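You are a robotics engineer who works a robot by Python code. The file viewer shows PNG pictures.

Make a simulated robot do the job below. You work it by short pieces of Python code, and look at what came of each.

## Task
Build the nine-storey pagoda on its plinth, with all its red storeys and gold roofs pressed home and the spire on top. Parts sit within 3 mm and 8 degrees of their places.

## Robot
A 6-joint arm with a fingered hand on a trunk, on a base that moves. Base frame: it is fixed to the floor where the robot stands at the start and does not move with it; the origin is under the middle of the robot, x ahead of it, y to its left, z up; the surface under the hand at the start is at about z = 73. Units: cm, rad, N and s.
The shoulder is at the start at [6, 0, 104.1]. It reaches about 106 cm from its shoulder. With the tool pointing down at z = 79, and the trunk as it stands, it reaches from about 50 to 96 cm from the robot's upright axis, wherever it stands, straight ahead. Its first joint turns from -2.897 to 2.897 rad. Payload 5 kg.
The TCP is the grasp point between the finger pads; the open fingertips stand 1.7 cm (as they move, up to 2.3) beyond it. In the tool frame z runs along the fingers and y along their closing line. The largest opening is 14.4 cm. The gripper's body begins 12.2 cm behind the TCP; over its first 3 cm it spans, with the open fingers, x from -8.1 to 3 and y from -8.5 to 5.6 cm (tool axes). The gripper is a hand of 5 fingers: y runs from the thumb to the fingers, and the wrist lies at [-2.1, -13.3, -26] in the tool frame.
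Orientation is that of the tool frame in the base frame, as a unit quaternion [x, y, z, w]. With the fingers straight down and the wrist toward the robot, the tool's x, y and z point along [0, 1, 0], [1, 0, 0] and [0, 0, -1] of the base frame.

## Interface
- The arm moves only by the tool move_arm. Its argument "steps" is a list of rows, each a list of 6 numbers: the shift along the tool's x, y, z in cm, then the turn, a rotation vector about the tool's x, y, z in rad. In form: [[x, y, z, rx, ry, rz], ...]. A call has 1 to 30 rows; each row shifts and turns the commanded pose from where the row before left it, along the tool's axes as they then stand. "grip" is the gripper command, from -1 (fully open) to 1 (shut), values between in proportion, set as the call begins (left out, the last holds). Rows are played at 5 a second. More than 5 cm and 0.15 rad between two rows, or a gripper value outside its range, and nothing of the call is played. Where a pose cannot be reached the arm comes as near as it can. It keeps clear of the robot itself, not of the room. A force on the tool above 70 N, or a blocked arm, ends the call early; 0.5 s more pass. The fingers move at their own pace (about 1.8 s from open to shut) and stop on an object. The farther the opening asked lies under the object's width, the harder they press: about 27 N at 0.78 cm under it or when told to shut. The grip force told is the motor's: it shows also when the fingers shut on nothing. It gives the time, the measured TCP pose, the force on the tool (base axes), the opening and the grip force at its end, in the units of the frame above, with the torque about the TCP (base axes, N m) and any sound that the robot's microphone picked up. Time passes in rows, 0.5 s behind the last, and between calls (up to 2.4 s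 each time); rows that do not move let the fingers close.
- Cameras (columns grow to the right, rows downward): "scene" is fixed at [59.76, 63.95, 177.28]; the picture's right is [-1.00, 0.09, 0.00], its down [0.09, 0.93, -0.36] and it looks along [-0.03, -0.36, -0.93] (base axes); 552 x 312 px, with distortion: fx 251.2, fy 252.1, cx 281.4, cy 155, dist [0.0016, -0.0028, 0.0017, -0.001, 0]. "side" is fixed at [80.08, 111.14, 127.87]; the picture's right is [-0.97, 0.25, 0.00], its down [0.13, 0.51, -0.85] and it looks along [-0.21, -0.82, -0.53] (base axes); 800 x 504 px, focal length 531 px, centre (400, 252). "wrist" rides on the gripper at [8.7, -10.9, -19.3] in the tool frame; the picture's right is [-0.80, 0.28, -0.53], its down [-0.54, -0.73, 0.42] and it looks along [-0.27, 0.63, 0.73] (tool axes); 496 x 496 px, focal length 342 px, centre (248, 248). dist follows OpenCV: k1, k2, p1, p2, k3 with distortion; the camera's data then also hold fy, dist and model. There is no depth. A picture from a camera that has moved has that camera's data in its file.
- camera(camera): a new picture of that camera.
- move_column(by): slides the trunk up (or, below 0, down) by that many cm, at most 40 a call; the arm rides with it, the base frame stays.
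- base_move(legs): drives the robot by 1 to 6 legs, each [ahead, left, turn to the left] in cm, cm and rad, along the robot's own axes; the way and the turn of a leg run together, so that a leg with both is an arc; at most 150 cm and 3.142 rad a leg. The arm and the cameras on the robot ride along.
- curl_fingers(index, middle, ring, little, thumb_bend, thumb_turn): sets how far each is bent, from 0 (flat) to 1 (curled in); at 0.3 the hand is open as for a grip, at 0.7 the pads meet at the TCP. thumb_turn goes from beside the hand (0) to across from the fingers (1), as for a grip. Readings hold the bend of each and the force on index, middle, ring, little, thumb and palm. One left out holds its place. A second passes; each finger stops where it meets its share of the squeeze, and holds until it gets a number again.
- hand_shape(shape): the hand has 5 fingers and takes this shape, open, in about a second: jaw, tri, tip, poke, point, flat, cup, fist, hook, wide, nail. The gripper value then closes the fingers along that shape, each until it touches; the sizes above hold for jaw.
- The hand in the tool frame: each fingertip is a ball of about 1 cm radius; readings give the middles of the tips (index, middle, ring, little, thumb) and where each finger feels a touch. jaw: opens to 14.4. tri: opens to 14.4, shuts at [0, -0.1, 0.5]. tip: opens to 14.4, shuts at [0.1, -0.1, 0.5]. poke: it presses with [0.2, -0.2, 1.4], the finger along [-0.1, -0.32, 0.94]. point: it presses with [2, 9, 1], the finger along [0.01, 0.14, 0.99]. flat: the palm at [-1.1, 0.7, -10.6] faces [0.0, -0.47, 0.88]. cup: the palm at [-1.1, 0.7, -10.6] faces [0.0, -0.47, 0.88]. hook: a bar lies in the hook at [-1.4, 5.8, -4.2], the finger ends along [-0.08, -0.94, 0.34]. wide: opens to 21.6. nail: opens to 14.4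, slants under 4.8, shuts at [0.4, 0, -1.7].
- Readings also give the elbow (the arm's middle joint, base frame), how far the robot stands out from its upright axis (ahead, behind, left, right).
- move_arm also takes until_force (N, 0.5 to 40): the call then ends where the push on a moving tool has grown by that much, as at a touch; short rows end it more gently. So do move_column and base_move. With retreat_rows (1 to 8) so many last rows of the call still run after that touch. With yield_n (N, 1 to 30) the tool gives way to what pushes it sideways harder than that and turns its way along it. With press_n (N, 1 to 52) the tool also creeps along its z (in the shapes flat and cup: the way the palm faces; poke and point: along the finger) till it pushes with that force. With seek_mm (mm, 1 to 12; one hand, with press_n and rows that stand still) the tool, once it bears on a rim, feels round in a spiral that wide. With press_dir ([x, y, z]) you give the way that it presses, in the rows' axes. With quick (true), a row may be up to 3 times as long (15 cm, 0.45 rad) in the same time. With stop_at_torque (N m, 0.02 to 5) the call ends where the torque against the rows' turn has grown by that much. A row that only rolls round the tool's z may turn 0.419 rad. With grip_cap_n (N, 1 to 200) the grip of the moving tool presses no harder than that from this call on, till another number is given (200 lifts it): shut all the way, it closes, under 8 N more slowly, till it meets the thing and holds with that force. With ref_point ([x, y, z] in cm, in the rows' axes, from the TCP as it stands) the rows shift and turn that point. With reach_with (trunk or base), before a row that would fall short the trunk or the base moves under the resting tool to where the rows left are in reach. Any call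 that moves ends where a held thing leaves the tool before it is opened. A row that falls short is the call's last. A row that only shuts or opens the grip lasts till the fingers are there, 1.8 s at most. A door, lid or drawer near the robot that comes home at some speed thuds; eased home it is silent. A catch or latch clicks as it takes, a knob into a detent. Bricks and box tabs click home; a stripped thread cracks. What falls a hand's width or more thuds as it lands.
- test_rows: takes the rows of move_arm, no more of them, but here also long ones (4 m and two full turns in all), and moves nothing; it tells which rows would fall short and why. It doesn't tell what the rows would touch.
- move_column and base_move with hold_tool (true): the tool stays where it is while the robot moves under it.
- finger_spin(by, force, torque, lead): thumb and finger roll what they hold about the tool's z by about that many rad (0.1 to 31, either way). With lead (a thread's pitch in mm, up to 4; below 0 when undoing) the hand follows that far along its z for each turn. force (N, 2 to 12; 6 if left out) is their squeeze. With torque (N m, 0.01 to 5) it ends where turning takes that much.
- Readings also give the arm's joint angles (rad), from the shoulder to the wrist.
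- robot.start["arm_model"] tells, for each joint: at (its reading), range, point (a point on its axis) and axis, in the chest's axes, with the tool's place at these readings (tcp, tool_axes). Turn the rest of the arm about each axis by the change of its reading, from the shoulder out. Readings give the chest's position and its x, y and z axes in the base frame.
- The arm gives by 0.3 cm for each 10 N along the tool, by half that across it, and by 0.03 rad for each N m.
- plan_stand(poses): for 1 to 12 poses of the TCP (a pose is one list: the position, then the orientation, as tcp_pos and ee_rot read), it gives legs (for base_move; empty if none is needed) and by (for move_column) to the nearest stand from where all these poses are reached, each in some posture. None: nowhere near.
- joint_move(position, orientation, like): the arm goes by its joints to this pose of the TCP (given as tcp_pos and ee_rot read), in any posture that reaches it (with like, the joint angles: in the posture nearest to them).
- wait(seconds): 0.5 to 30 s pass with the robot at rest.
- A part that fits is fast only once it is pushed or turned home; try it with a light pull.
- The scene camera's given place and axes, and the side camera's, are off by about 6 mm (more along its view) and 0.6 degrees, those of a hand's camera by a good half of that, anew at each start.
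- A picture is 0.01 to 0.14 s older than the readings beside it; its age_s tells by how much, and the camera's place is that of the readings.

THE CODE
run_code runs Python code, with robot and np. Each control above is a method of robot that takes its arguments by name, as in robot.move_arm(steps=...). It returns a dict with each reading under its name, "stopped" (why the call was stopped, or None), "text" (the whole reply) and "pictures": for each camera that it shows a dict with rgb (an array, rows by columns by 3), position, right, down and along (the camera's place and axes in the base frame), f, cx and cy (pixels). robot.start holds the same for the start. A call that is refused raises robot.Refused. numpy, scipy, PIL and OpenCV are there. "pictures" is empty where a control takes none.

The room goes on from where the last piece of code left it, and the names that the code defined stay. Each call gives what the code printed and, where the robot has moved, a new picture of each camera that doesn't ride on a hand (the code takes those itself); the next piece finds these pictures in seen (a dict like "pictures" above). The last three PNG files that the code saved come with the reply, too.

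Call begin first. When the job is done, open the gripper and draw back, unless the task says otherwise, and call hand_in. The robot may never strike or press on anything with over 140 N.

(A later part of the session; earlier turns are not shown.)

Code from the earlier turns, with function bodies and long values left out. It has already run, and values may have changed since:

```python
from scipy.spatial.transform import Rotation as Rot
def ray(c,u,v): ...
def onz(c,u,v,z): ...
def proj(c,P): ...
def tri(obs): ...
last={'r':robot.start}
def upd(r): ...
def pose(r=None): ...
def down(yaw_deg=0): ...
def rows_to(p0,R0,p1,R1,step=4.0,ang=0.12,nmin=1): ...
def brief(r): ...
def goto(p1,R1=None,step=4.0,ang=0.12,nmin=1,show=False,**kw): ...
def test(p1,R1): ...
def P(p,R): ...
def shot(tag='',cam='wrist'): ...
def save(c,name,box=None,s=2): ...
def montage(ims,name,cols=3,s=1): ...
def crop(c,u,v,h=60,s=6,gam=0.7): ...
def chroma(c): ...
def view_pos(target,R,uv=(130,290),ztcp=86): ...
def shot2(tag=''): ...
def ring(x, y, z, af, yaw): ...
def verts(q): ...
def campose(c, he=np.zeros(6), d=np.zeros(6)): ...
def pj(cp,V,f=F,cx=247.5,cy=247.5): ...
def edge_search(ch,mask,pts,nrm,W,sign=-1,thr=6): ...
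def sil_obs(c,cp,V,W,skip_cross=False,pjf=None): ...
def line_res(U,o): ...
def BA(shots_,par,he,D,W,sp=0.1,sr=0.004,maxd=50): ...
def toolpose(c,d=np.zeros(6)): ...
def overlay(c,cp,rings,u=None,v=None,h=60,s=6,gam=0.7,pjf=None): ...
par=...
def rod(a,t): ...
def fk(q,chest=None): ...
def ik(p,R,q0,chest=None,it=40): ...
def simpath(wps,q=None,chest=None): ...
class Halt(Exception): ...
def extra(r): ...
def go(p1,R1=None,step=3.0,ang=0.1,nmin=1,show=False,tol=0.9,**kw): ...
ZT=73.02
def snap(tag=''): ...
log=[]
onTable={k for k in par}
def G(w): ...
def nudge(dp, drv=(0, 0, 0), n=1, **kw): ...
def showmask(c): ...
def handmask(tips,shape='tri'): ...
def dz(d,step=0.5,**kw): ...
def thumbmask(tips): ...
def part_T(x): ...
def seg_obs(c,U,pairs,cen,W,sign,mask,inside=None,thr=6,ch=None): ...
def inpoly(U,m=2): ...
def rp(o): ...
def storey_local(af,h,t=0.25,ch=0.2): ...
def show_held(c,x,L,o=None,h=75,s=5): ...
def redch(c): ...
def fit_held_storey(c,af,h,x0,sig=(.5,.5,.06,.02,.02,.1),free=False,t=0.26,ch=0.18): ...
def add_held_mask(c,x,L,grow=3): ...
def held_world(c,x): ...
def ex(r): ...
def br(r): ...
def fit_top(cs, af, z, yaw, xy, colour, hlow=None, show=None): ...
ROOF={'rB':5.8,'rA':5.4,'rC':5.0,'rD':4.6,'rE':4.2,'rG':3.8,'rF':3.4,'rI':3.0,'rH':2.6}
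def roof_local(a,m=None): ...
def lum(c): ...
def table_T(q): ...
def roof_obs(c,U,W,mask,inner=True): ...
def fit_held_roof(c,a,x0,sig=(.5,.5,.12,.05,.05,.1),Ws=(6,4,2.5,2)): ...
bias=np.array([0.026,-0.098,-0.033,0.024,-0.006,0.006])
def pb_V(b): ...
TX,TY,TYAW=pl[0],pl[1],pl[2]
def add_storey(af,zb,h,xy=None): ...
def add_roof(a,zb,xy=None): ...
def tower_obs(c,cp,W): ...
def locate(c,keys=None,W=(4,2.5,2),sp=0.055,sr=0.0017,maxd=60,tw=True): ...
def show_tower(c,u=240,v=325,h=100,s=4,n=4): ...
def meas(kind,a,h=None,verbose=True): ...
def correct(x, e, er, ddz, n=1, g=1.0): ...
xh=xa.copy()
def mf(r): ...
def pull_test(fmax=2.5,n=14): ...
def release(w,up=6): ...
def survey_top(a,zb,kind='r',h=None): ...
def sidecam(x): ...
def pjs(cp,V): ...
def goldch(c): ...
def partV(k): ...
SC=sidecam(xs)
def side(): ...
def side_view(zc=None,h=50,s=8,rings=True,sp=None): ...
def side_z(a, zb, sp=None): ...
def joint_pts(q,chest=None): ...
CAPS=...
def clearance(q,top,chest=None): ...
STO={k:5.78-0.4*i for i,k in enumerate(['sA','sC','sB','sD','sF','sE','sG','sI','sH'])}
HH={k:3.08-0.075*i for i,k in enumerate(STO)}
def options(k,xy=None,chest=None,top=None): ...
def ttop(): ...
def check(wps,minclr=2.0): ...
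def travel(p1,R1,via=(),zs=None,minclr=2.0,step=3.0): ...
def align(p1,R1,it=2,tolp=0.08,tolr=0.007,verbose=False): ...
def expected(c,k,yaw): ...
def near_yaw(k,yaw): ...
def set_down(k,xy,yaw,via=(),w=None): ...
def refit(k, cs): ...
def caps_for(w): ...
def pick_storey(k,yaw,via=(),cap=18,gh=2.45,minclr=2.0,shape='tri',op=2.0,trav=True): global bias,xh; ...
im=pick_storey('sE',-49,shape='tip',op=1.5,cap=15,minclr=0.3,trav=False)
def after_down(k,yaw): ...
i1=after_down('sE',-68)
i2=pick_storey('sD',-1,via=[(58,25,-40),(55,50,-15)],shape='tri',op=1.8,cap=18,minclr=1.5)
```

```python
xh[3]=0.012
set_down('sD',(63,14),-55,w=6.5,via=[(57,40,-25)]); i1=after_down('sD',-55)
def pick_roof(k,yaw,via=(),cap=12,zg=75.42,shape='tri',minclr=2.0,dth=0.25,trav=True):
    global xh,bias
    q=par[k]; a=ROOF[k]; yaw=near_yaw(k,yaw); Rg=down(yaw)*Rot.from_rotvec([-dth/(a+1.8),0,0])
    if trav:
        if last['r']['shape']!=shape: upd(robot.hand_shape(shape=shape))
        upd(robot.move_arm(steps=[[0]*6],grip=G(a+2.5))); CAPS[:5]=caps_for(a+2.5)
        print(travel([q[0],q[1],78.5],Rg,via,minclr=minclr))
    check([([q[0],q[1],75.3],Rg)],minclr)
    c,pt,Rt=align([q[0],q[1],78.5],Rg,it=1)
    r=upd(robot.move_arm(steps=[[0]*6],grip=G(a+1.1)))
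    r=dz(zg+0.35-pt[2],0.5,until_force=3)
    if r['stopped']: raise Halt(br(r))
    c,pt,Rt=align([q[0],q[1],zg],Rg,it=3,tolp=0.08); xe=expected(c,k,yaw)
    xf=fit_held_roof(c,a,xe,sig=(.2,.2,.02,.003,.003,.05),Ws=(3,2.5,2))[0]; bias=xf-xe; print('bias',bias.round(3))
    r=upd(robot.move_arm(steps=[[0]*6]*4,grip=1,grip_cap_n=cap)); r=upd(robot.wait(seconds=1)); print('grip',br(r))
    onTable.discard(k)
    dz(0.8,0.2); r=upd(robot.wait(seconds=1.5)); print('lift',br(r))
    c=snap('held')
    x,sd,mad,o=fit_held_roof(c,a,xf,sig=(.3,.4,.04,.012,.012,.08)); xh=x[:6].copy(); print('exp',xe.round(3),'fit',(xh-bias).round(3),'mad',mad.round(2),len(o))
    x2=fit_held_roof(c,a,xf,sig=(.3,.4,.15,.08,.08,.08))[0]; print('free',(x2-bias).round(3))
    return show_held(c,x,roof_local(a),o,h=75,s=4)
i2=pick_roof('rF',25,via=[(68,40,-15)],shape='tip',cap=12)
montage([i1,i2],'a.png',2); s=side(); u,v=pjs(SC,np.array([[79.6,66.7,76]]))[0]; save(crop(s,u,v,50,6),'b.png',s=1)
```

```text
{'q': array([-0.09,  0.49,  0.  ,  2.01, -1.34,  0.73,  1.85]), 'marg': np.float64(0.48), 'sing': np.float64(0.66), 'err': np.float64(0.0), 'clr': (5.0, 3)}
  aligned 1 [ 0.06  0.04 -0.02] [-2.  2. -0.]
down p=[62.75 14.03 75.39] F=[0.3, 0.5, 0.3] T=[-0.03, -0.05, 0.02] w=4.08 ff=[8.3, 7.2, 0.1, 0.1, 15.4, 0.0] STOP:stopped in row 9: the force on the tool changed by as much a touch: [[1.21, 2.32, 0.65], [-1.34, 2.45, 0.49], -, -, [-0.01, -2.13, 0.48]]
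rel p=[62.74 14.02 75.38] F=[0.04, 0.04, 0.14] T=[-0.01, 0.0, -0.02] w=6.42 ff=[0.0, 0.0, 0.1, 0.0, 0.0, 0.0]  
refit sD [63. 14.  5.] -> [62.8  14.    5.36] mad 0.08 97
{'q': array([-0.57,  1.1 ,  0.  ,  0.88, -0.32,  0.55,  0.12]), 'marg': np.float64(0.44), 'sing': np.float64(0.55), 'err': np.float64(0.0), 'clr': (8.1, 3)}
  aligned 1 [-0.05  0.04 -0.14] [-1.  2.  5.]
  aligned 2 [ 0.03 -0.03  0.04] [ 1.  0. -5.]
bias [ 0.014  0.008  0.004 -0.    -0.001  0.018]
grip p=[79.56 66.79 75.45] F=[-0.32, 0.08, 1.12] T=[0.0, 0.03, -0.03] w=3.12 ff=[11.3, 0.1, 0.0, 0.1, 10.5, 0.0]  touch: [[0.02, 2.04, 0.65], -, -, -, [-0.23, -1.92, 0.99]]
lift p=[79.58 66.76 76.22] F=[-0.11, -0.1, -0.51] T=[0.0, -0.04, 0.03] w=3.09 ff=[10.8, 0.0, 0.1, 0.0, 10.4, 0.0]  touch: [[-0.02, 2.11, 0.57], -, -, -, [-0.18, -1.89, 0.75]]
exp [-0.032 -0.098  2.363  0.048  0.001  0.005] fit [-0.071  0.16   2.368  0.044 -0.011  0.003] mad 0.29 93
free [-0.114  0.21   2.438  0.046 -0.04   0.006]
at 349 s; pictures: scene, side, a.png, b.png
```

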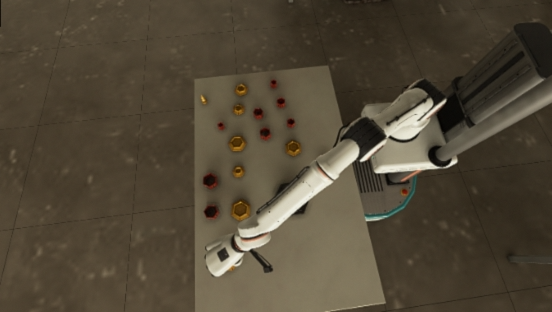

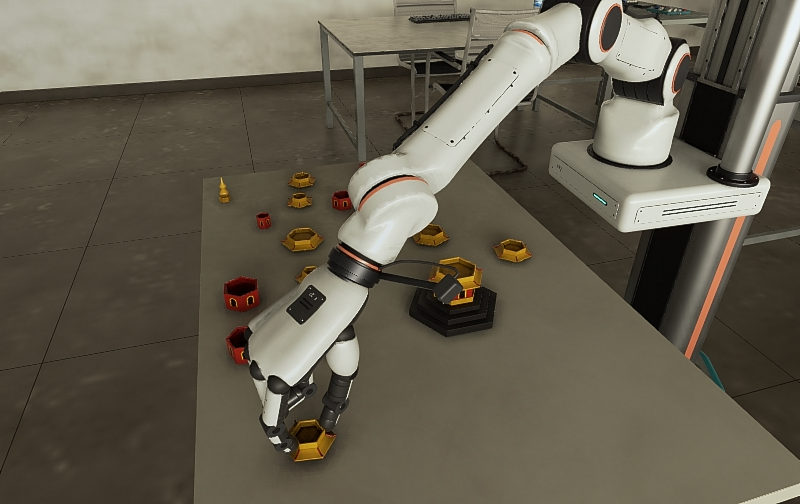

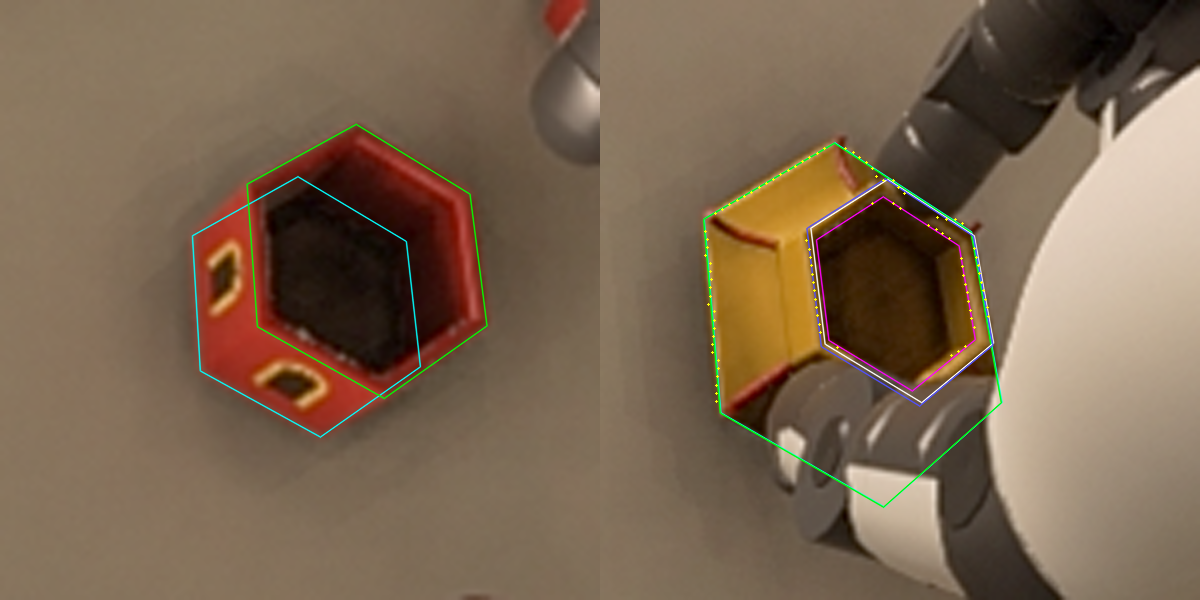

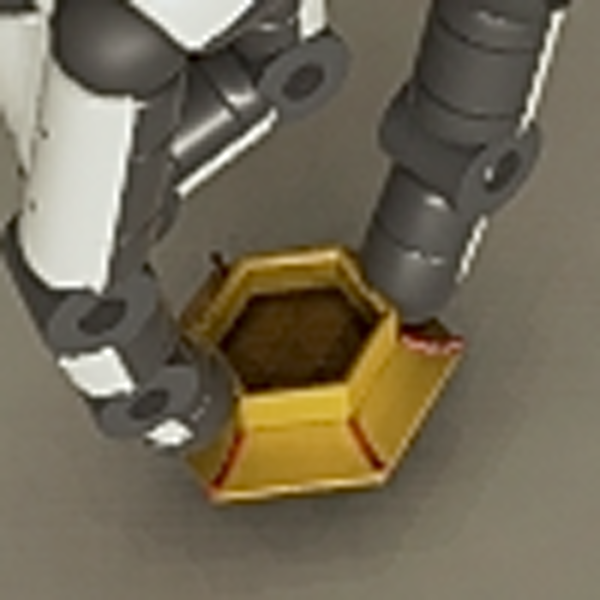

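```python
dz(2,0.5); r=upd(robot.wait(seconds=2)); print(br(r))
c=snap('held'); x=fit_held_roof(c,3.4,xh,sig=(.3,.4,.04,.012,.012,.08))[0]; print((x-bias).round(3))
if np.linalg.norm(x[:3]-xh[:3])>0.15: raise Halt('creep')
set_down('rF',(84,22),-35,w=5.5,via=[(78,40,0)]); i1=after_down('rF',-35); save(i1,'a.png',s=1)
```

```text
p=[79.6  66.73 78.17] F=[-0.05, -0.15, -0.42] T=[0.04, -0.02, -0.01] w=3.09 ff=[10.8, 0.0, 0.0, 0.0, 10.4, 0.0]  touch: [[0.0, 2.05, 0.57], -, -, -, [-0.12, -1.93, 0.83]]
[-0.094  0.185  2.391  0.045 -0.015 -0.003]
{'q': array([-0.13,  0.88,  0.  ,  1.33, -1.07,  0.66,  1.26]), 'marg': np.float64(0.81), 'sing': np.float64(0.54), 'err': np.float64(0.0), 'clr': (16.2, 3)}
  aligned 1 [-0.04 -0.   -0.05] [ 2.  2. -1.]
down p=[83.72 22.3  75.3 ] F=[0.6, 0.8, 1.1] T=[0.03, 0.03, -0.03] w=3.08 ff=[11.1, 0.0, 0.0, 0.1, 11.9, 0.0] STOP:stopped in row 10: the force on the tool changed by as much  touch: [[0.01, 2.04, 0.62], -, -, -, [-0.28, -1.92, 0.93]]
rel p=[83.9  22.3  75.36] F=[-0.14, 0.11, 0.34] T=[-0.03, 0.0, -0.03] w=5.54 ff=[0.0, 0.0, 0.1, 0.0, 0.0, 0.1]  
refit rF [84. 22. 25.] -> [83.96 22.12 24.21] mad 0.28 102
at 366 s; pictures: scene, side, a.png
```

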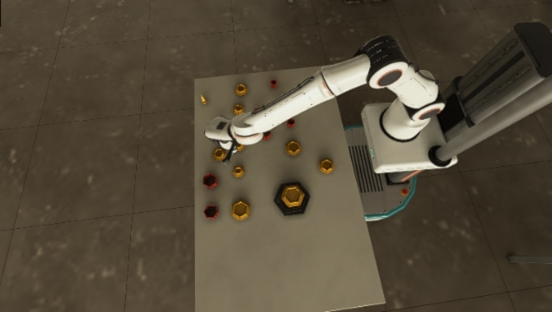

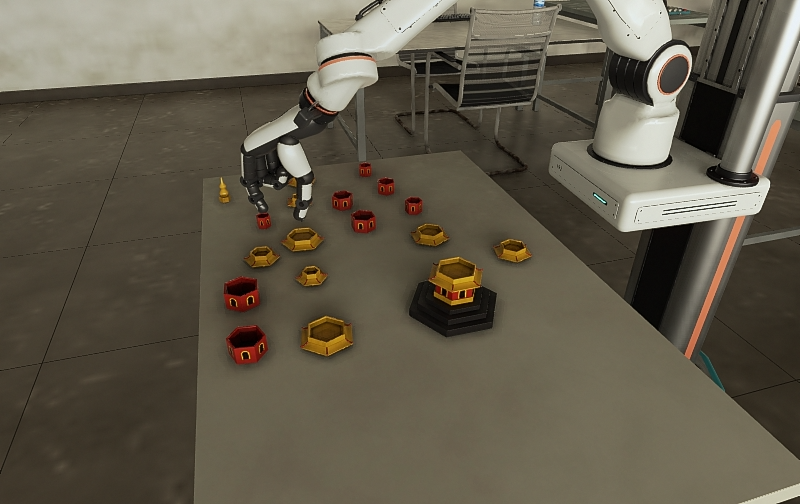

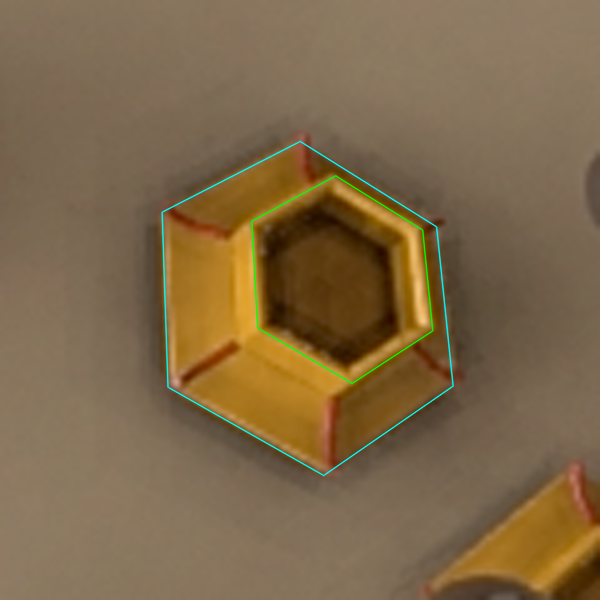

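```python
def dims(k): return (STO[k],HH[k]) if k[0]=='s' else (ROOF[k],None)
def hover(k,via=()):
    a,h=dims(k); rim=ttop()
    p,R=part_T(xh-bias); Rt=Rot.from_euler('z',TYAW-60,degrees=True)*R.inv(); pt=np.array([TX,TY,rim+4])-Rt.apply(p)
    print(travel(pt,Rt,via,zs=max(rim+7,86),minclr=1.0))
    c,x,pw,e,er=meas(k[0],a,h)
    if np.linalg.norm(e)>0.9 or abs(er).max()>0.06: raise Halt('off')
    correct(x,e,er*0.8,rim+1.5-pw[2],3); c,x,pw,e,er=meas(k[0],a,h); c15=c
    correct(x,e,er*0.7,rim+0.45-pw[2],2); c,x,pw,e,er=meas(k[0],a,h)
    for i in range(2):
        if np.linalg.norm(e)<0.09: break
        correct(x,e,er*0.5,-0.05,1,g=0.9); c,x,pw,e,er=meas(k[0],a,h)
    H['m']=(c,x,pw,e,er)
    montage([show_held(c,c['xraw'],c['L'],c['o'],h=80,s=4),show_tower(c,h=80,s=4)],'a.png',2)
    return np.linalg.norm(e)
H={}
def insert(k,f=10):
    a,h=dims(k); c,x,pw,e,er=H['m']; rim=ttop(); depth=0.8 if k[0]=='s' else 0.43
    nudge(np.r_[e*0.6,-0.05])
    r=dz(-(pw[2]-rim+depth+0.3),0.1,until_force=4); print('touch',br(r)); snapd='snap' in r['text']
    print('  base z ~',(pose()[0][2]-x[2]).round(2),'rim',round(rim,2))
    r=upd(robot.move_arm(steps=[[0]*6]*12,press_n=f,yield_n=2)); print('press',br(r)); snapd|='snap' in r['text']
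    zb=pose()[0][2]-x[2]; print('  base z ~',zb.round(2),'want',round(rim-depth,2),'snap',snapd)
    return snapd,zb
def finish(k,f=14):
    a,h=dims(k); rim=ttop()
    r=upd(robot.move_arm(steps=[[0]*6]*7,press_n=f)); print('press2',br(r))
    if not pull_test(): raise Halt('pull')
    release(a+2.0 if k[0]=='s' else a+1.8,6)
    if k[0]=='s': add_storey(a,rim-0.8,h)
    else:
        go(pose()[0]+[0,0,2]); z=side_z(a,rim-0.43); add_roof(a,z)
    c=snap('tw'); locate(c); print('d',(c['d']-c['d0'])[:3].round(2),'top',round(ttop(),2))
    montage([show_tower(c,h=100,s=4),side_view()],'b.png',2)
def pull_test(fmax=2.5,n=14):
    z0=pose()[0][2]; out=[]; held=False
    for i in range(n):
        f=mf(last['r'])[2]; st=0.25 if f>5 else 0.12
        r=upd(robot.move_arm(steps=[[0,0,-st,0,0,0],[0]*6,[0]*6,[0]*6])); f=mf(r)[2]; out.append((round(float(r['tcp_pos'][2]-z0),2),round(float(f),1)))
        if 'heard' in r['text'] or r['stopped']: print(br(r))
        if f<-fmax: held=True;break
        if r['tcp_pos'][2]-z0>0.55: break
    print('pull',out,'HELD' if held else 'NOT HELD')
    if held: upd(robot.move_arm(steps=[[0,0,0.15,0,0,0]]))
    return held
def temper(xe_t=(0,0)):
    xh[3:5]=0.5*xh[3:5]
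im=pick_storey('sC',-1,shape='tri'); temper(); save(im,'c.png',s=1)
e=hover('sC')
```

```text
{'q': array([-0.19,  0.96,  0.  ,  1.11, -0.41,  0.52,  0.27]), 'marg': np.float64(1.03), 'sing': np.float64(0.52), 'err': np.float64(0.0), 'clr': (22.7, 4)}
  aligned 1 [-0.02 -0.02 -0.05] [-4.  2. -1.]
  aligned 2 [-0.01  0.02  0.01] [ 5. -0. -1.]
grip p=[87.55 34.34 75.41] F=[0.2, 0.12, -0.2] T=[-0.02, 0.01, 0.02] w=4.9 ff=[8.7, 7.0, 0.1, 0.0, 15.6, 0.0]  touch: [[1.16, 2.57, 0.63], [-1.24, 2.55, 0.44], -, -, [0.11, -2.75, 0.37]]
lift p=[87.48 34.32 80.98] F=[0.24, -0.13, -0.16] T=[-0.01, -0.02, 0.01] w=4.9 ff=[8.8, 6.9, 0.1, 0.0, 15.8, 0.0]  touch: [[1.2, 2.59, 0.53], [-1.2, 2.57, 0.47], -, -, [0.08, -2.75, 0.45]]
exp [ 0.026 -0.012  2.443 -0.     0.005  0.001] fit [-0.001 -0.102  2.407  0.02   0.003 -0.02 ] mad 0.12 131
{'q': array([-0.72,  0.23,  0.  ,  2.06, -1.15,  0.95,  1.59]), 'marg': np.float64(0.51), 'sing': np.float64(0.56), 'err': np.float64(0.01), 'clr': (4.4, 3)}
inhand [ 0.047 -0.122  2.403  0.009 -0.    -0.011] mad 0.1 part [53.42 44.9  84.85] err [-0.02 -0.03] [ 0. -8.  8.] d [-0.03 -0.07  0.02] n [81, 41]
inhand [ 0.056 -0.127  2.397  0.01   0.001 -0.014] mad 0.12 part [53.29 44.98 82.58] err [ 0.11 -0.1 ] [ 2. -4.  0.] d [-0.06 -0.   -0.06] n [81, 13, 38]
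inhand [ 0.075 -0.128  2.4    0.012  0.004 -0.012] mad 0.12 part [53.39 44.97 81.59] err [ 0.01 -0.09] [-1. -2.  2.] d [ 0.01 -0.04  0.04] n [87, 14, 35]
inhand [ 0.073 -0.132  2.398  0.012  0.004 -0.012] mad 0.14 part [53.38 44.88 81.45] err [ 0.02 -0.01] [-2. -2.  3.] d [ 0.1  -0.04  0.04] n [84, 14, 37]
at 390 s; pictures: scene, side, c.png, a.png
```

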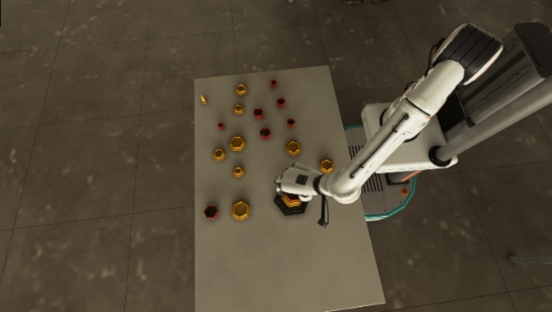

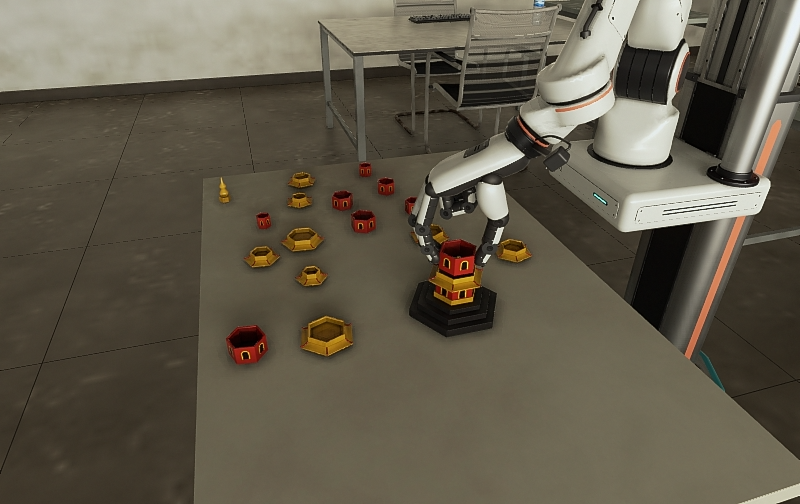

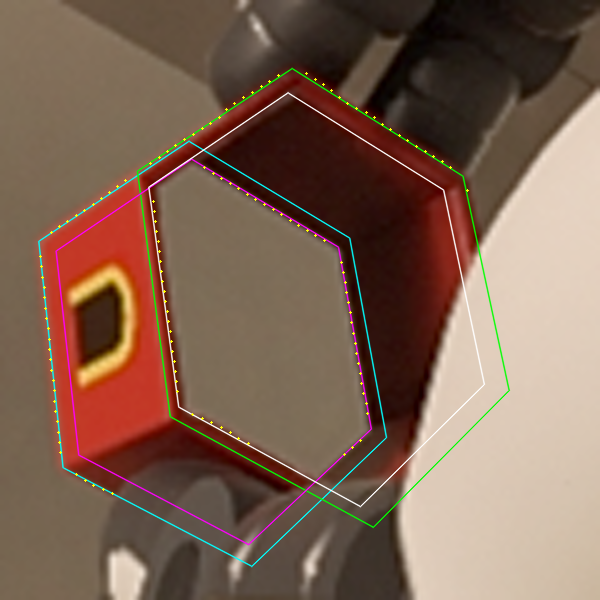

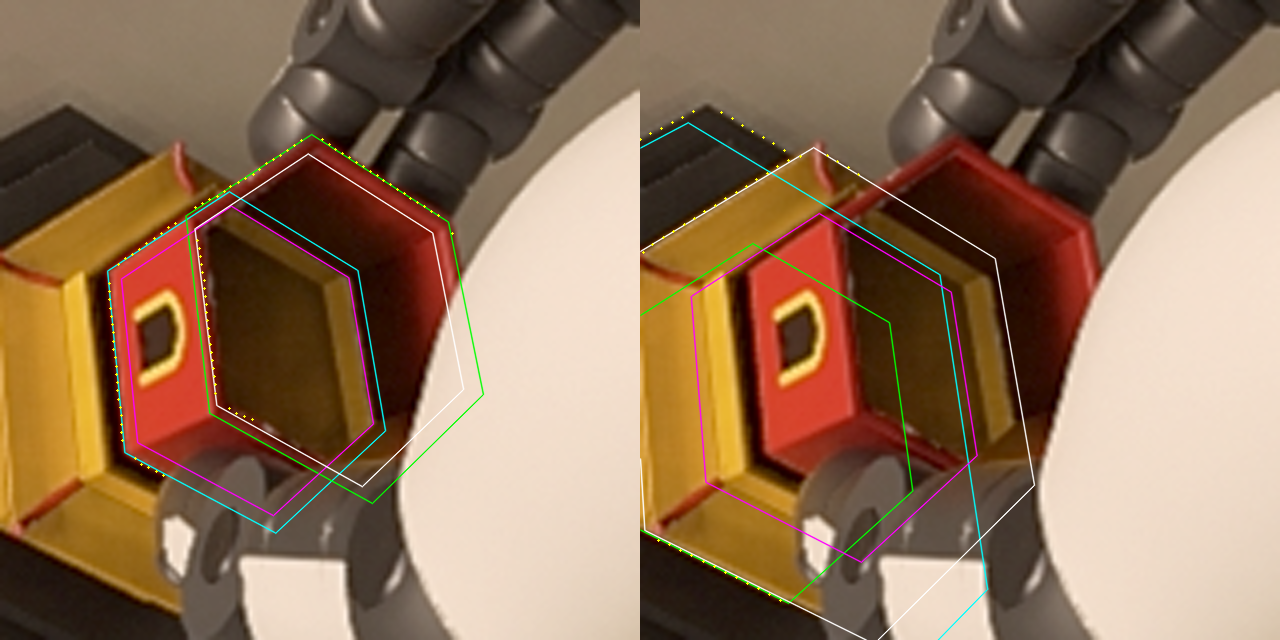

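```python
ok,zb=insert('sC')
if ok: finish('sC')
```

```text
touch p=[53.48 44.83 82.54] F=[2.1, 0.0, 1.1] T=[0.02, -0.01, 0.05] w=4.78 ff=[9.7, 8.7, 0.0, 0.0, 16.0, 0.0] STOP:stopped in row 16: the force on the tool changed by as much  touch: [[1.36, 2.69, 0.64], [-1.18, 2.67, 0.52], -, -, [0.09, -2.71, 0.39]] | heard: snap
  base z ~ 80.14 rim 81.01
press p=[53.5  44.85 82.49] F=[0.76, -0.76, 8.88] T=[0.05, -0.03, -0.01] w=4.87 ff=[9.8, 9.2, 0.1, 0.0, 17.6, 0.0]  touch: [[1.17, 2.6, 0.57], [-1.17, 2.66, 0.45], -, -, [0.12, -2.8, 0.43]]
  base z ~ 80.09 want 80.21 snap True
press2 p=[53.42 44.82 82.32] F=[0.08, -0.6, 13.14] T=[0.03, 0.02, -0.01] w=4.88 ff=[9.7, 9.0, 0.0, 0.0, 18.6, 0.0]  touch: [[1.22, 2.57, 0.59], [-1.22, 2.6, 0.46], -, -, [0.13, -2.87, 0.46]]
pull [(0.03, 8.5), (0.05, 4.4), (0.08, 2.7), (0.11, -1.8), (0.13, -3.9)] HELD
rel p=[53.45 44.78 82.45] F=[0.99, 0.44, 0.06] T=[0.02, 0.04, -0.01] w=7.31 ff=[0.0, 0.0, 0.1, 0.0, 0.0, 0.0]  
d [-0.06 -0.08  0.03] top 83.22
at 408 s; pictures: scene, side, b.png
```

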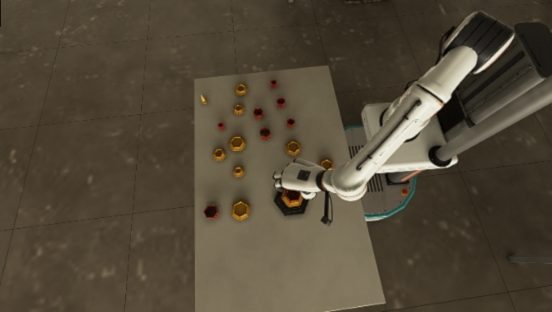

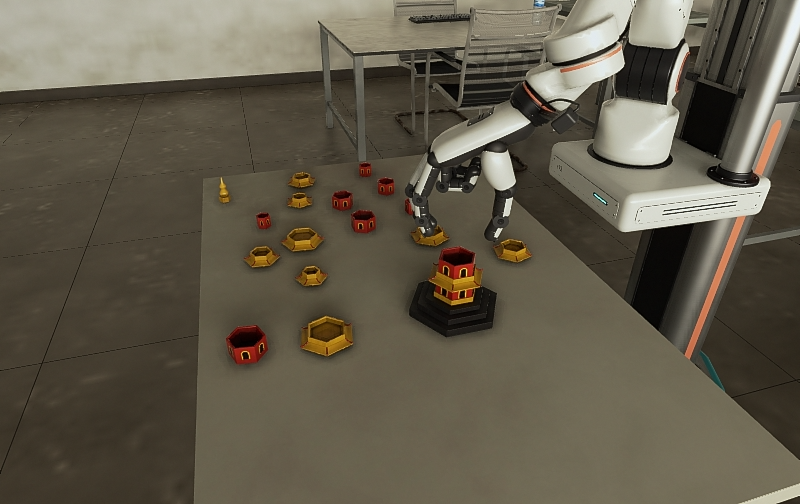

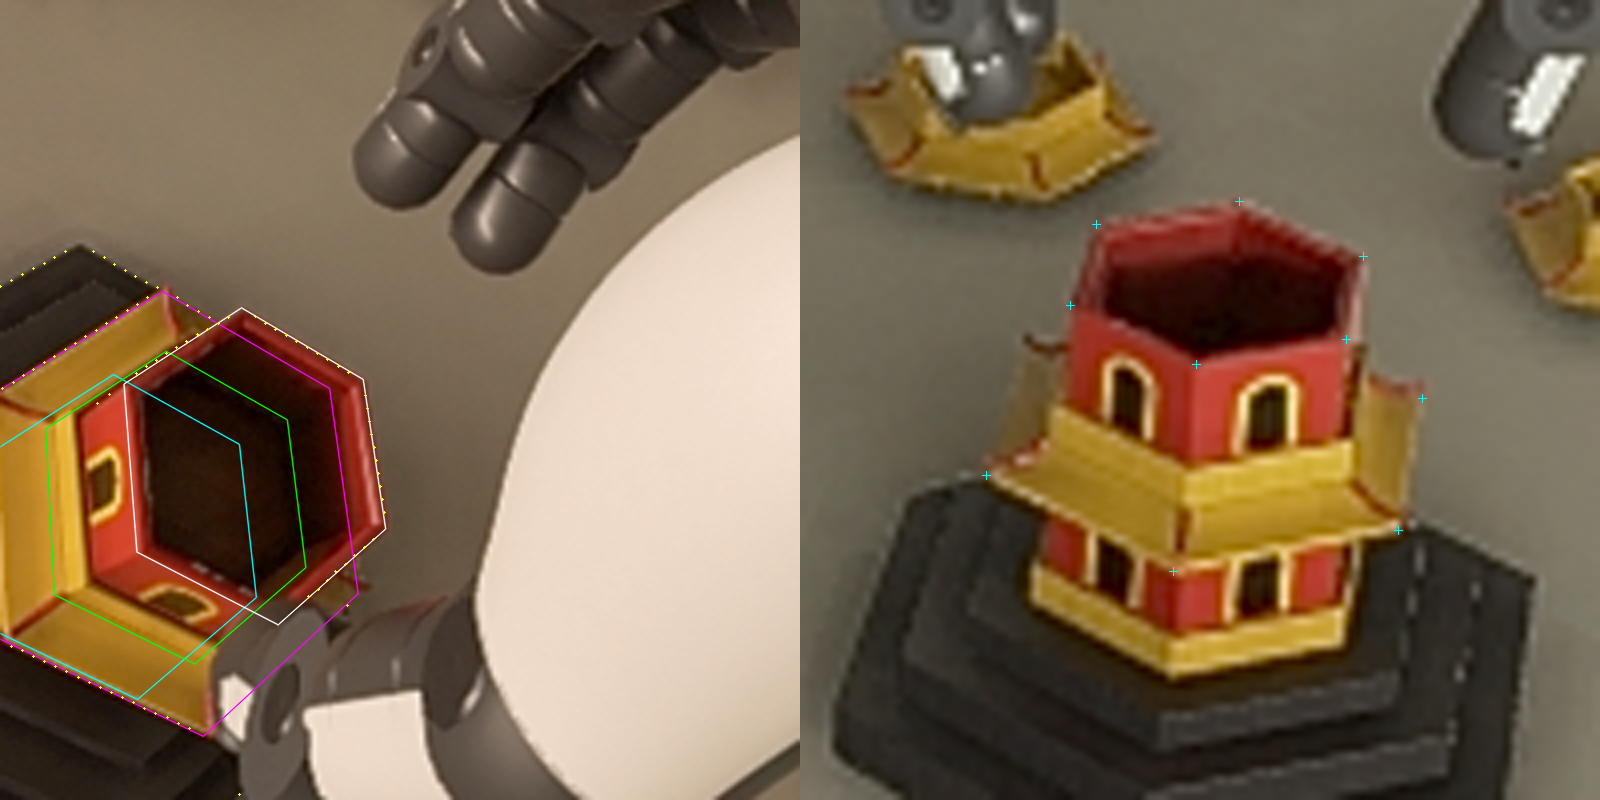

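```python
im=pick_roof('rA',-7,shape='tri',dth=0.15,zg=75.5); save(im,'c.png',s=1)
```

```text
{'q': array([-0.46,  0.76,  0.  ,  1.5 , -1.02,  0.53,  1.17]), 'marg': np.float64(0.51), 'sing': np.float64(0.53), 'err': np.float64(0.0), 'clr': (4.9, 3)}
  aligned 1 [-0.1   0.08 -0.08] [-0.  5. -7.]
  aligned 1 [ 0.05 -0.   -0.  ] [ 0. -4.  2.]
bias [-0.02   0.017  0.007  0.001 -0.001  0.012]
grip p=[75.06 47.57 75.54] F=[0.05, 0.35, 1.01] T=[-0.05, -0.04, 0.02] w=4.98 ff=[6.6, 5.7, 0.0, 0.0, 12.1, 0.0]  touch: [[1.22, 2.52, 0.46], [-1.09, 2.77, 0.94], -, -, [-0.09, -3.06, 0.51]]
lift p=[75.12 47.56 76.21] F=[-0.13, -0.17, -0.76] T=[-0.04, 0.0, 0.02] w=4.99 ff=[6.7, 5.1, 0.1, 0.0, 11.6, 0.0]  touch: [[1.21, 2.5, 0.44], [-1.2, 2.6, 0.68], -, -, [-0.14, -3.16, 0.37]]
exp [ 0.008  0.008  2.482  0.017  0.001 -0.002] fit [-0.021 -0.401  2.51   0.041 -0.009 -0.004] mad 0.23 143
free [-0.004 -0.467  2.418  0.076 -0.032 -0.005]
at 421 s; pictures: scene, side, c.png
```

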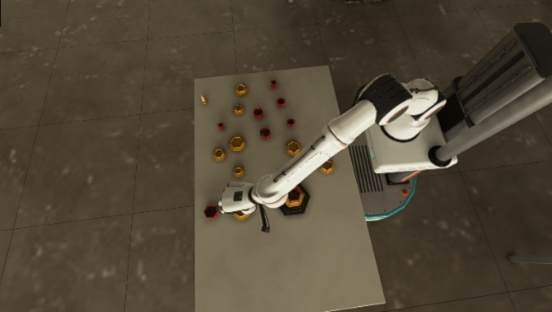

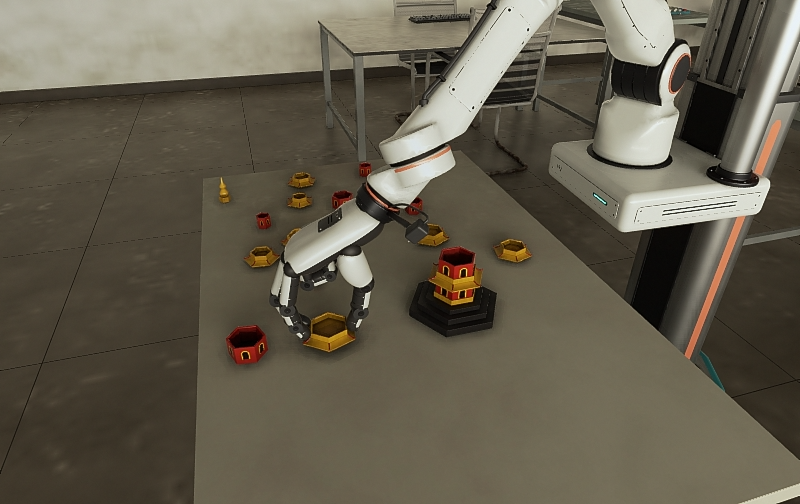

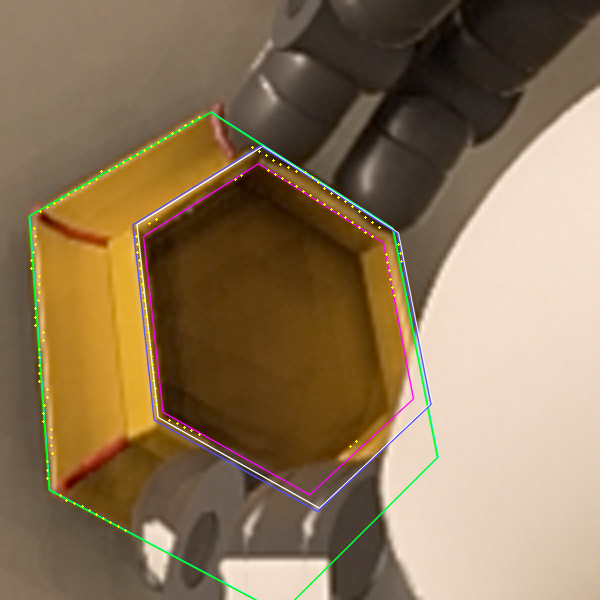

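```python
def diff_tilt(k):
    global xh,bias
    a=ROOF[k]; ch_=log[-1]; cb=[l for l in log if l['tag']=='al'][-1]; yaw=near_yaw(k,np.degrees(np.arctan2(*toolpose(cb)[1].as_matrix()[1::-1,1])))
    xe=expected(cb,k,yaw); sg=(.3,.4,.06,.03,.03,.08)
    xb=fit_held_roof(cb,a,xe,sig=sg)[0]; xa=fit_held_roof(ch_,a,xe+[0,xh[1]-xe[1],0,0,0,0],sig=sg)[0]
    print('before-exp',(xb-xe).round(3),'after-before',(xa-xb).round(3),'true est',(xe+xa-xb).round(3))
    return xe,xe+xa-xb
xe,xt=diff_tilt('rA')
def set_xh(k,xt):
    global xh
    x0=xt+bias; xh=fit_held_roof(log[-1],ROOF[k],x0,sig=(.1,.1,.02,.002,.002,.02),Ws=(3,2.5,2))[0]; print('xh',(xh-bias).round(3))
xt[3:5]=(xt[3:5]+xe[3:5])/2; set_xh('rA',xt)
dz(2,0.5)
e=hover('rA')
s=side(); save(side_view(zc=ttop(),sp=s),'b.png',s=1)
```

```text
before-exp [-0.036  0.023 -0.006  0.027 -0.039  0.005] after-before [-0.015 -0.431  0.018  0.016  0.013  0.003] true est [-0.007 -0.423  2.5    0.032  0.014  0.001]
xh [-0.011 -0.399  2.509  0.025  0.007 -0.004]
{'q': array([-0.72,  0.2 ,  0.  ,  2.04, -1.15,  0.99,  1.52]), 'marg': np.float64(0.52), 'sing': np.float64(0.53), 'err': np.float64(0.0), 'clr': (4.4, 3)}
inhand [ 0.018 -0.393  2.514  0.026  0.007 -0.01 ] mad 0.17 part [53.34 44.79 87.1 ] err [0.06 0.08] [ -2. -11.   1.] d [-0.15 -0.03 -0.01] n [80, 50, 5]
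inhand [ 0.022 -0.395  2.514  0.026  0.007 -0.008] mad 0.23 part [53.38 44.73 84.67] err [0.02 0.14] [2. 4. 3.] d [ 0.03 -0.03  0.01] n [82, 7, 34]
inhand [ 0.025 -0.382  2.518  0.026  0.007 -0.006] mad 0.29 part [53.39 44.86 83.65] err [0.01 0.02] [ 4.  4. -4.] d [ 0.04 -0.12  0.07] n [84, 13, 30]
at 429 s; pictures: scene, side, a.png, b.png
```

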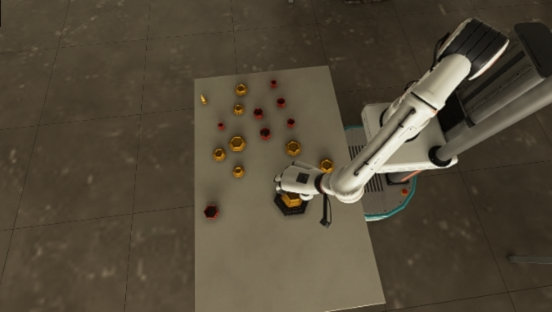

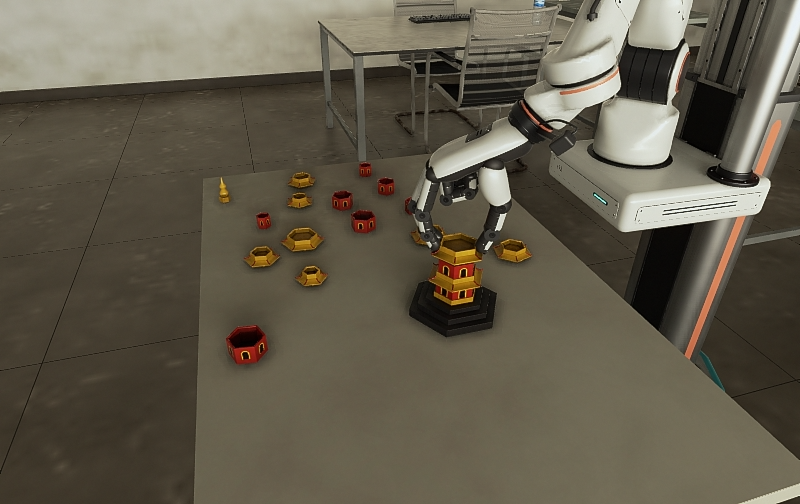

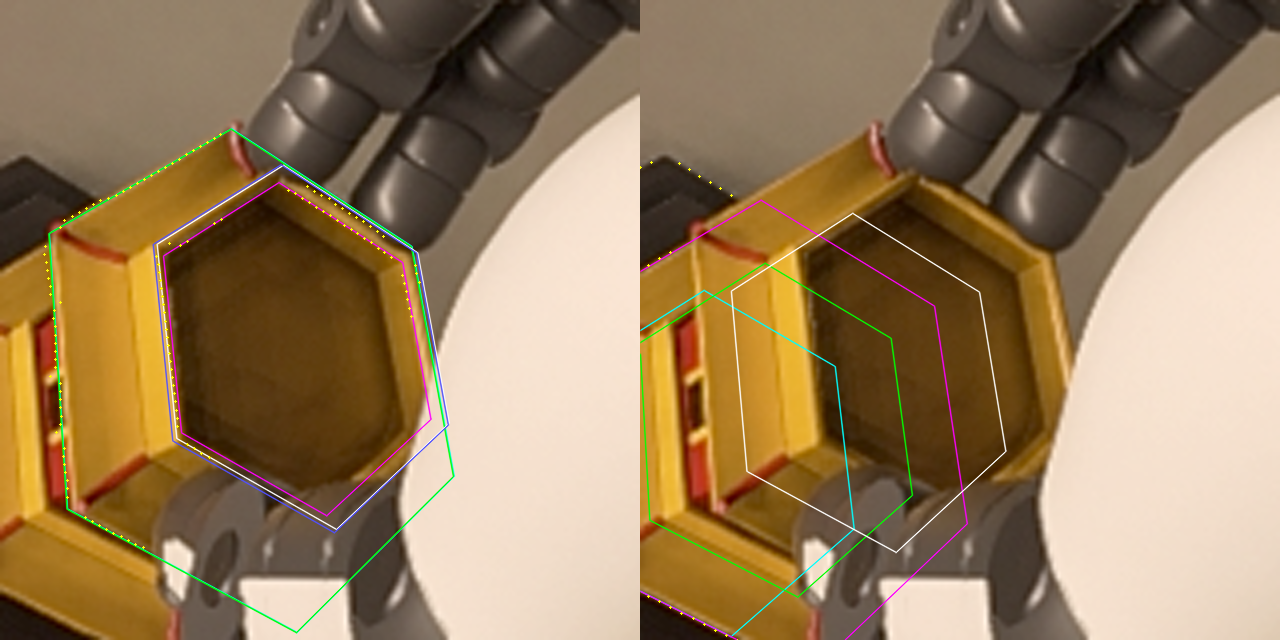

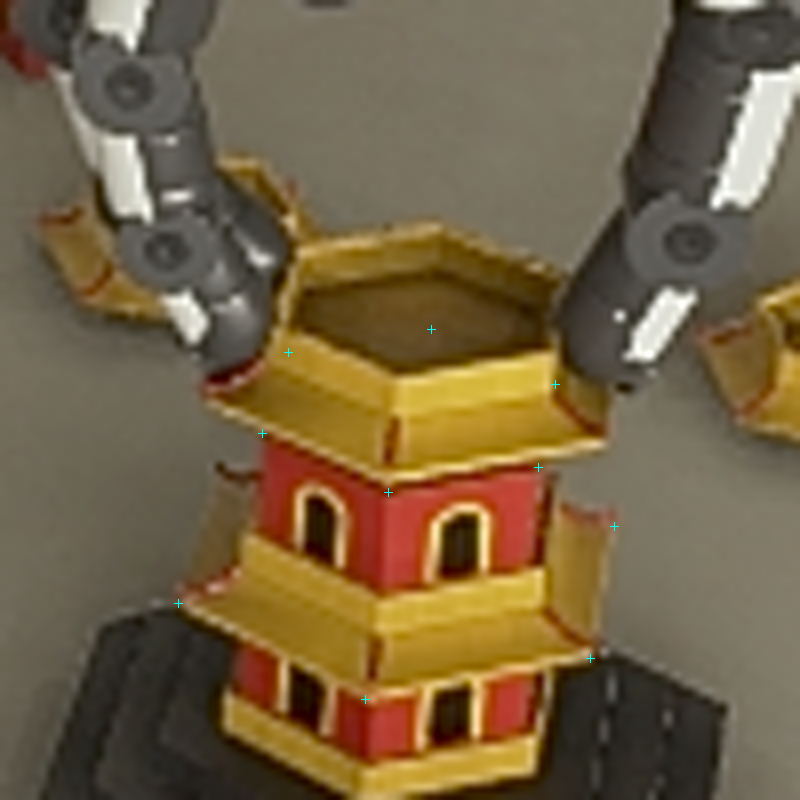

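```python
ok,zb=insert('rA')
if ok: finish('rA')
else: save(side_view(zc=ttop()),'b.png',s=1)
```

```text
touch p=[53.69 44.63 85.38] F=[1.0, -0.1, -0.4] T=[-0.13, -0.13, -0.01] w=4.96 ff=[7.0, 8.4, 0.0, 0.1, 11.3, 0.0] STOP:stopped in row 11: the force on the tool changed by as much  touch: [[1.23, 2.5, 0.37], [-1.5, 2.8, 1.19], -, -, [0.02, -3.16, 0.45]] | heard: snap
  base z ~ 82.86 rim 83.22
press p=[53.74 44.62 85.35] F=[0.89, -1.85, 8.83] T=[-0.2, -0.08, -0.02] w=4.88 ff=[6.2, 12.0, 0.1, 0.0, 12.9, 0.0]  touch: [[1.19, 2.44, 0.5], [-1.56, 2.79, 1.46], -, -, [-0.13, -3.13, 0.44]]
  base z ~ 82.83 want 82.79 snap True
press2 p=[53.72 44.54 85.27] F=[0.12, -1.93, 12.7] T=[-0.16, 0.02, -0.04] w=4.93 ff=[5.8, 12.8, 0.0, 0.0, 14.8, 0.0]  touch: [[1.28, 2.4, 0.52], [-1.58, 2.87, 1.41], -, -, [-0.25, -3.2, 0.59]]
pull [(0.02, 6.5), (0.05, 3.2), (0.05, 2.7), (0.15, 0.3), (0.17, -2.2), (0.19, -4.3)] HELD
rel p=[53.61 44.78 85.46] F=[0.34, 0.28, -0.41] T=[0.0, 0.04, -0.01] w=7.15 ff=[0.1, 0.1, 0.0, 0.0, 0.0, 0.0]  
side: dx 0.02 zb 82.80 n 44
d [-0.06 -0.06  0.01] top 84.85
at 446 s; pictures: scene, side, b.png
```

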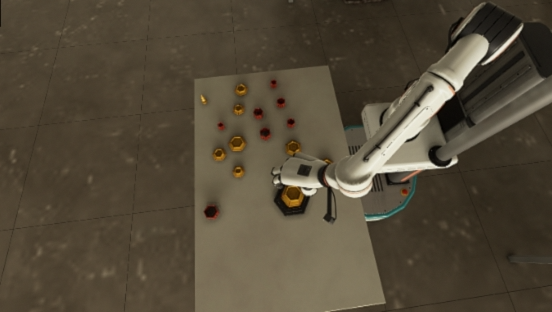

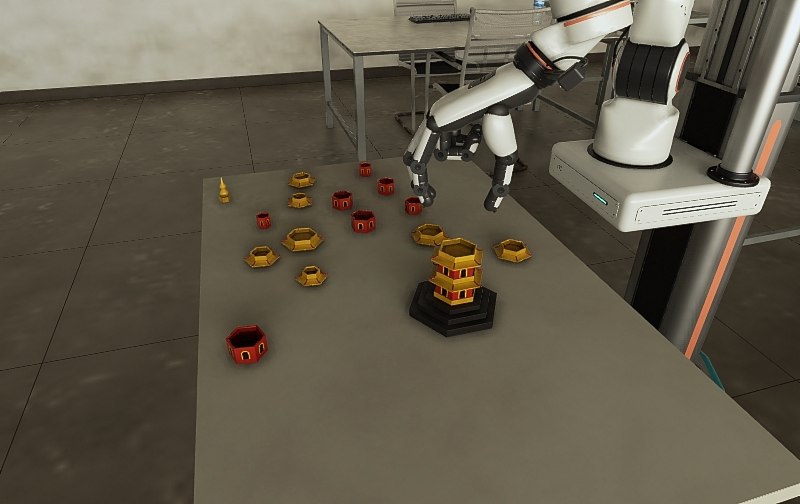

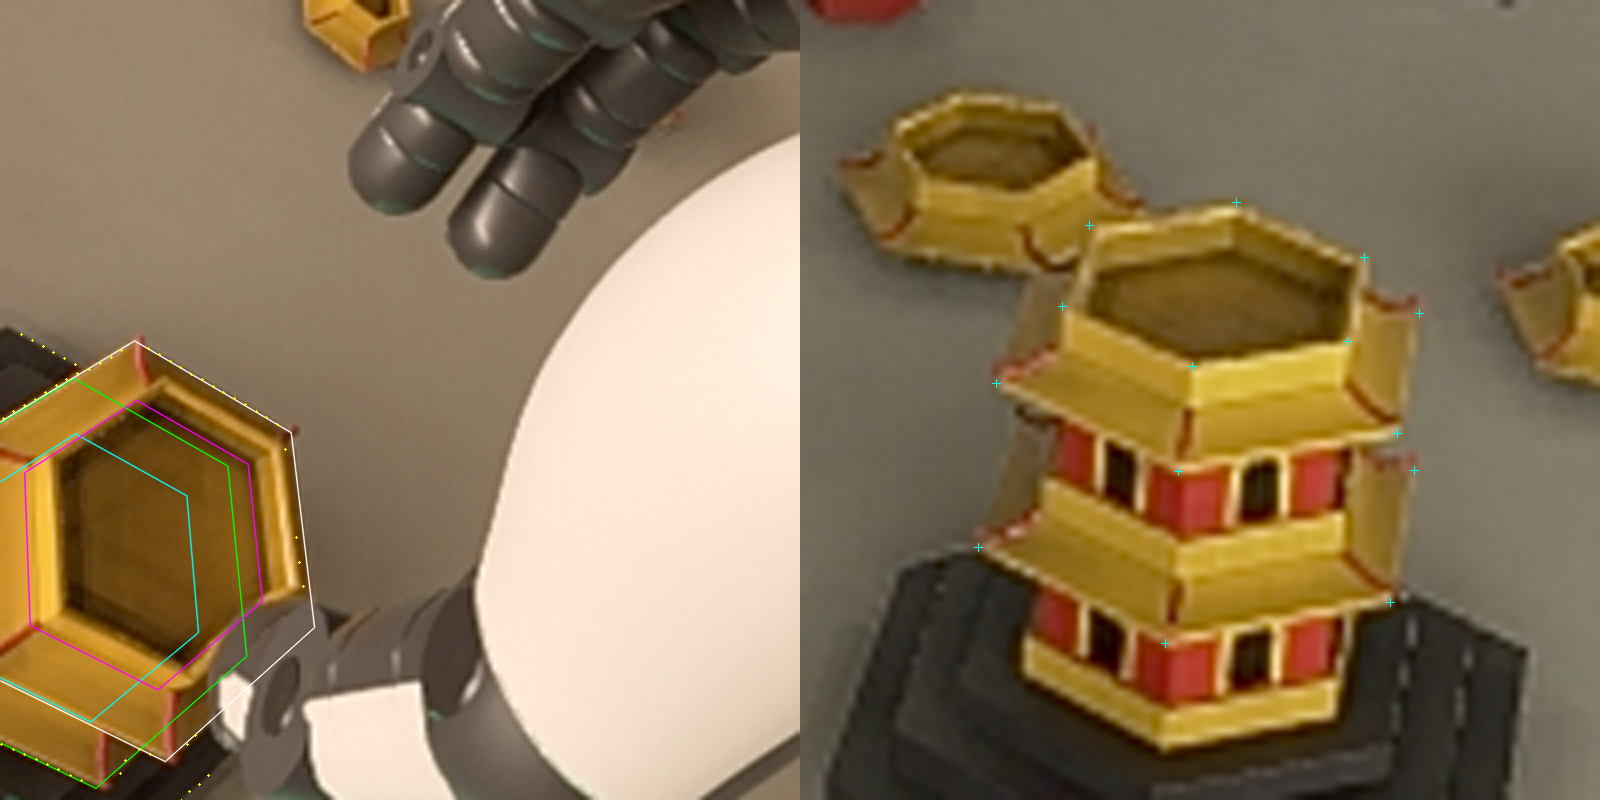

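```python
def do_storey(k,yaw,shape,via=(),via2=(),cap=18,**kw):
    im=pick_storey(k,yaw,via=via,shape=shape,cap=cap,**kw); save(im,'c.png',s=1)
    if abs(xh[5])>0.07 or abs(xh[3:5]).max()>0.06 or abs(xh[:2]).max()>0.45: raise Halt('odd grip')
    temper(); e=hover(k,via2)
    if e>0.13: raise Halt('not aligned')
    ok,zb=insert(k)
    if ok: finish(k)
    else: save(side_view(zc=ttop()),'b.png',s=1); raise Halt('no snap')
do_storey('sB',24,'tri',via=[(70,45,-10)],via2=[(70,45,-10)])
```

```text
{'q': array([-0.29,  1.08,  0.  ,  0.89,  0.01,  0.63, -0.42]), 'marg': np.float64(0.54), 'sing': np.float64(0.63), 'err': np.float64(0.0), 'clr': (4.9, 3)}
  aligned 1 [-0.01  0.02 -0.17] [-4. -5.  3.]
  aligned 2 [ 0.03 -0.   -0.14] [-1.  2.  1.]
grip p=[86.71 47.63 75.53] F=[0.07, 0.03, -0.02] T=[0.01, 0.0, 0.01] w=4.51 ff=[8.0, 8.3, 0.1, 0.0, 16.2, 0.1]  touch: [[1.26, 2.49, 0.49], [-1.42, 2.49, 0.47], -, -, [-0.03, -2.52, 0.36]]
lift p=[86.76 47.63 81.12] F=[-0.2, 0.07, -0.07] T=[0.02, 0.03, -0.01] w=4.51 ff=[8.0, 8.2, 0.0, 0.0, 16.2, 0.1]  touch: [[1.21, 2.54, 0.48], [-1.32, 2.41, 0.55], -, -, [-0.08, -2.46, 0.35]]
exp [-0.015  0.021  2.587  0.002  0.    -0.001] fit [-0.122 -0.009  2.572  0.02  -0.002  0.001] mad 0.14 112
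{'q': array([-0.71,  0.17,  0.  ,  2.03, -1.11,  1.01,  1.46]), 'marg': np.float64(0.53), 'sing': np.float64(0.64), 'err': np.float64(0.0), 'clr': (4.5, 3)}
inhand [-0.112 -0.052  2.574  0.01  -0.003  0.002] mad 0.11 part [53.36 44.75 88.84] err [0.03 0.13] [ 8. -8.  6.] d [-0.   -0.03  0.  ] n [82, 41, 23]
inhand [-0.099 -0.049  2.569  0.009 -0.003  0.   ] mad 0.11 part [53.39 44.86 86.45] err [0.   0.01] [ 3.  0. -4.] d [-0.02 -0.09 -0.  ] n [81, 40, 21]
inhand [-0.084 -0.059  2.569  0.012  0.     0.   ] mad 0.13 part [53.33 44.92 85.32] err [ 0.07 -0.04] [-10.   1.  -2.] d [-0.01 -0.04 -0.01] n [81, 34, 18]
touch p=[53.54 45.1  86.5 ] F=[-2.1, -0.5, 0.2] T=[-0.01, 0.04, -0.04] w=4.46 ff=[7.8, 8.1, 0.1, 0.0, 17.1, 0.0] STOP:stopped in row 16: the force on the tool changed by as much  touch: [[1.12, 2.46, 0.61], [-1.32, 2.5, 0.49], -, -, [-0.1, -2.46, 0.41]] | heard: snap
  base z ~ 83.93 rim 84.85
press p=[53.43 45.   86.43] F=[-1.24, -2.15, 9.04] T=[-0.05, 0.07, 0.03] w=4.48 ff=[8.6, 9.3, 0.0, 0.1, 17.7, 0.1]  touch: [[1.1, 2.53, 0.54], [-1.27, 2.49, 0.57], -, -, [-0.07, -2.5, 0.42]]
  base z ~ 83.86 want 84.05 snap True
press2 p=[53.44 45.   86.4 ] F=[-1.05, -1.59, 12.82] T=[-0.04, 0.06, 0.0] w=4.53 ff=[8.3, 9.8, 0.0, 0.1, 18.7, 0.0]  touch: [[1.1, 2.51, 0.5], [-1.28, 2.48, 0.55], -, -, [-0.06, -2.54, 0.4]]
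pull [(0.03, 8.8), (0.06, 3.9), (0.07, 1.9), (0.07, 0.2), (0.09, -2.4), (0.12, -5.7)] HELD
rel p=[53.52 44.97 86.56] F=[-0.04, 0.06, -0.64] T=[0.03, -0.01, -0.02] w=6.93 ff=[0.0, 0.0, 0.0, 0.0, 0.0, 0.0]  
d [-0.03 -0.09  0.04] top 86.98
at 489 s; pictures: scene, side, c.png, a.png, b.png
```

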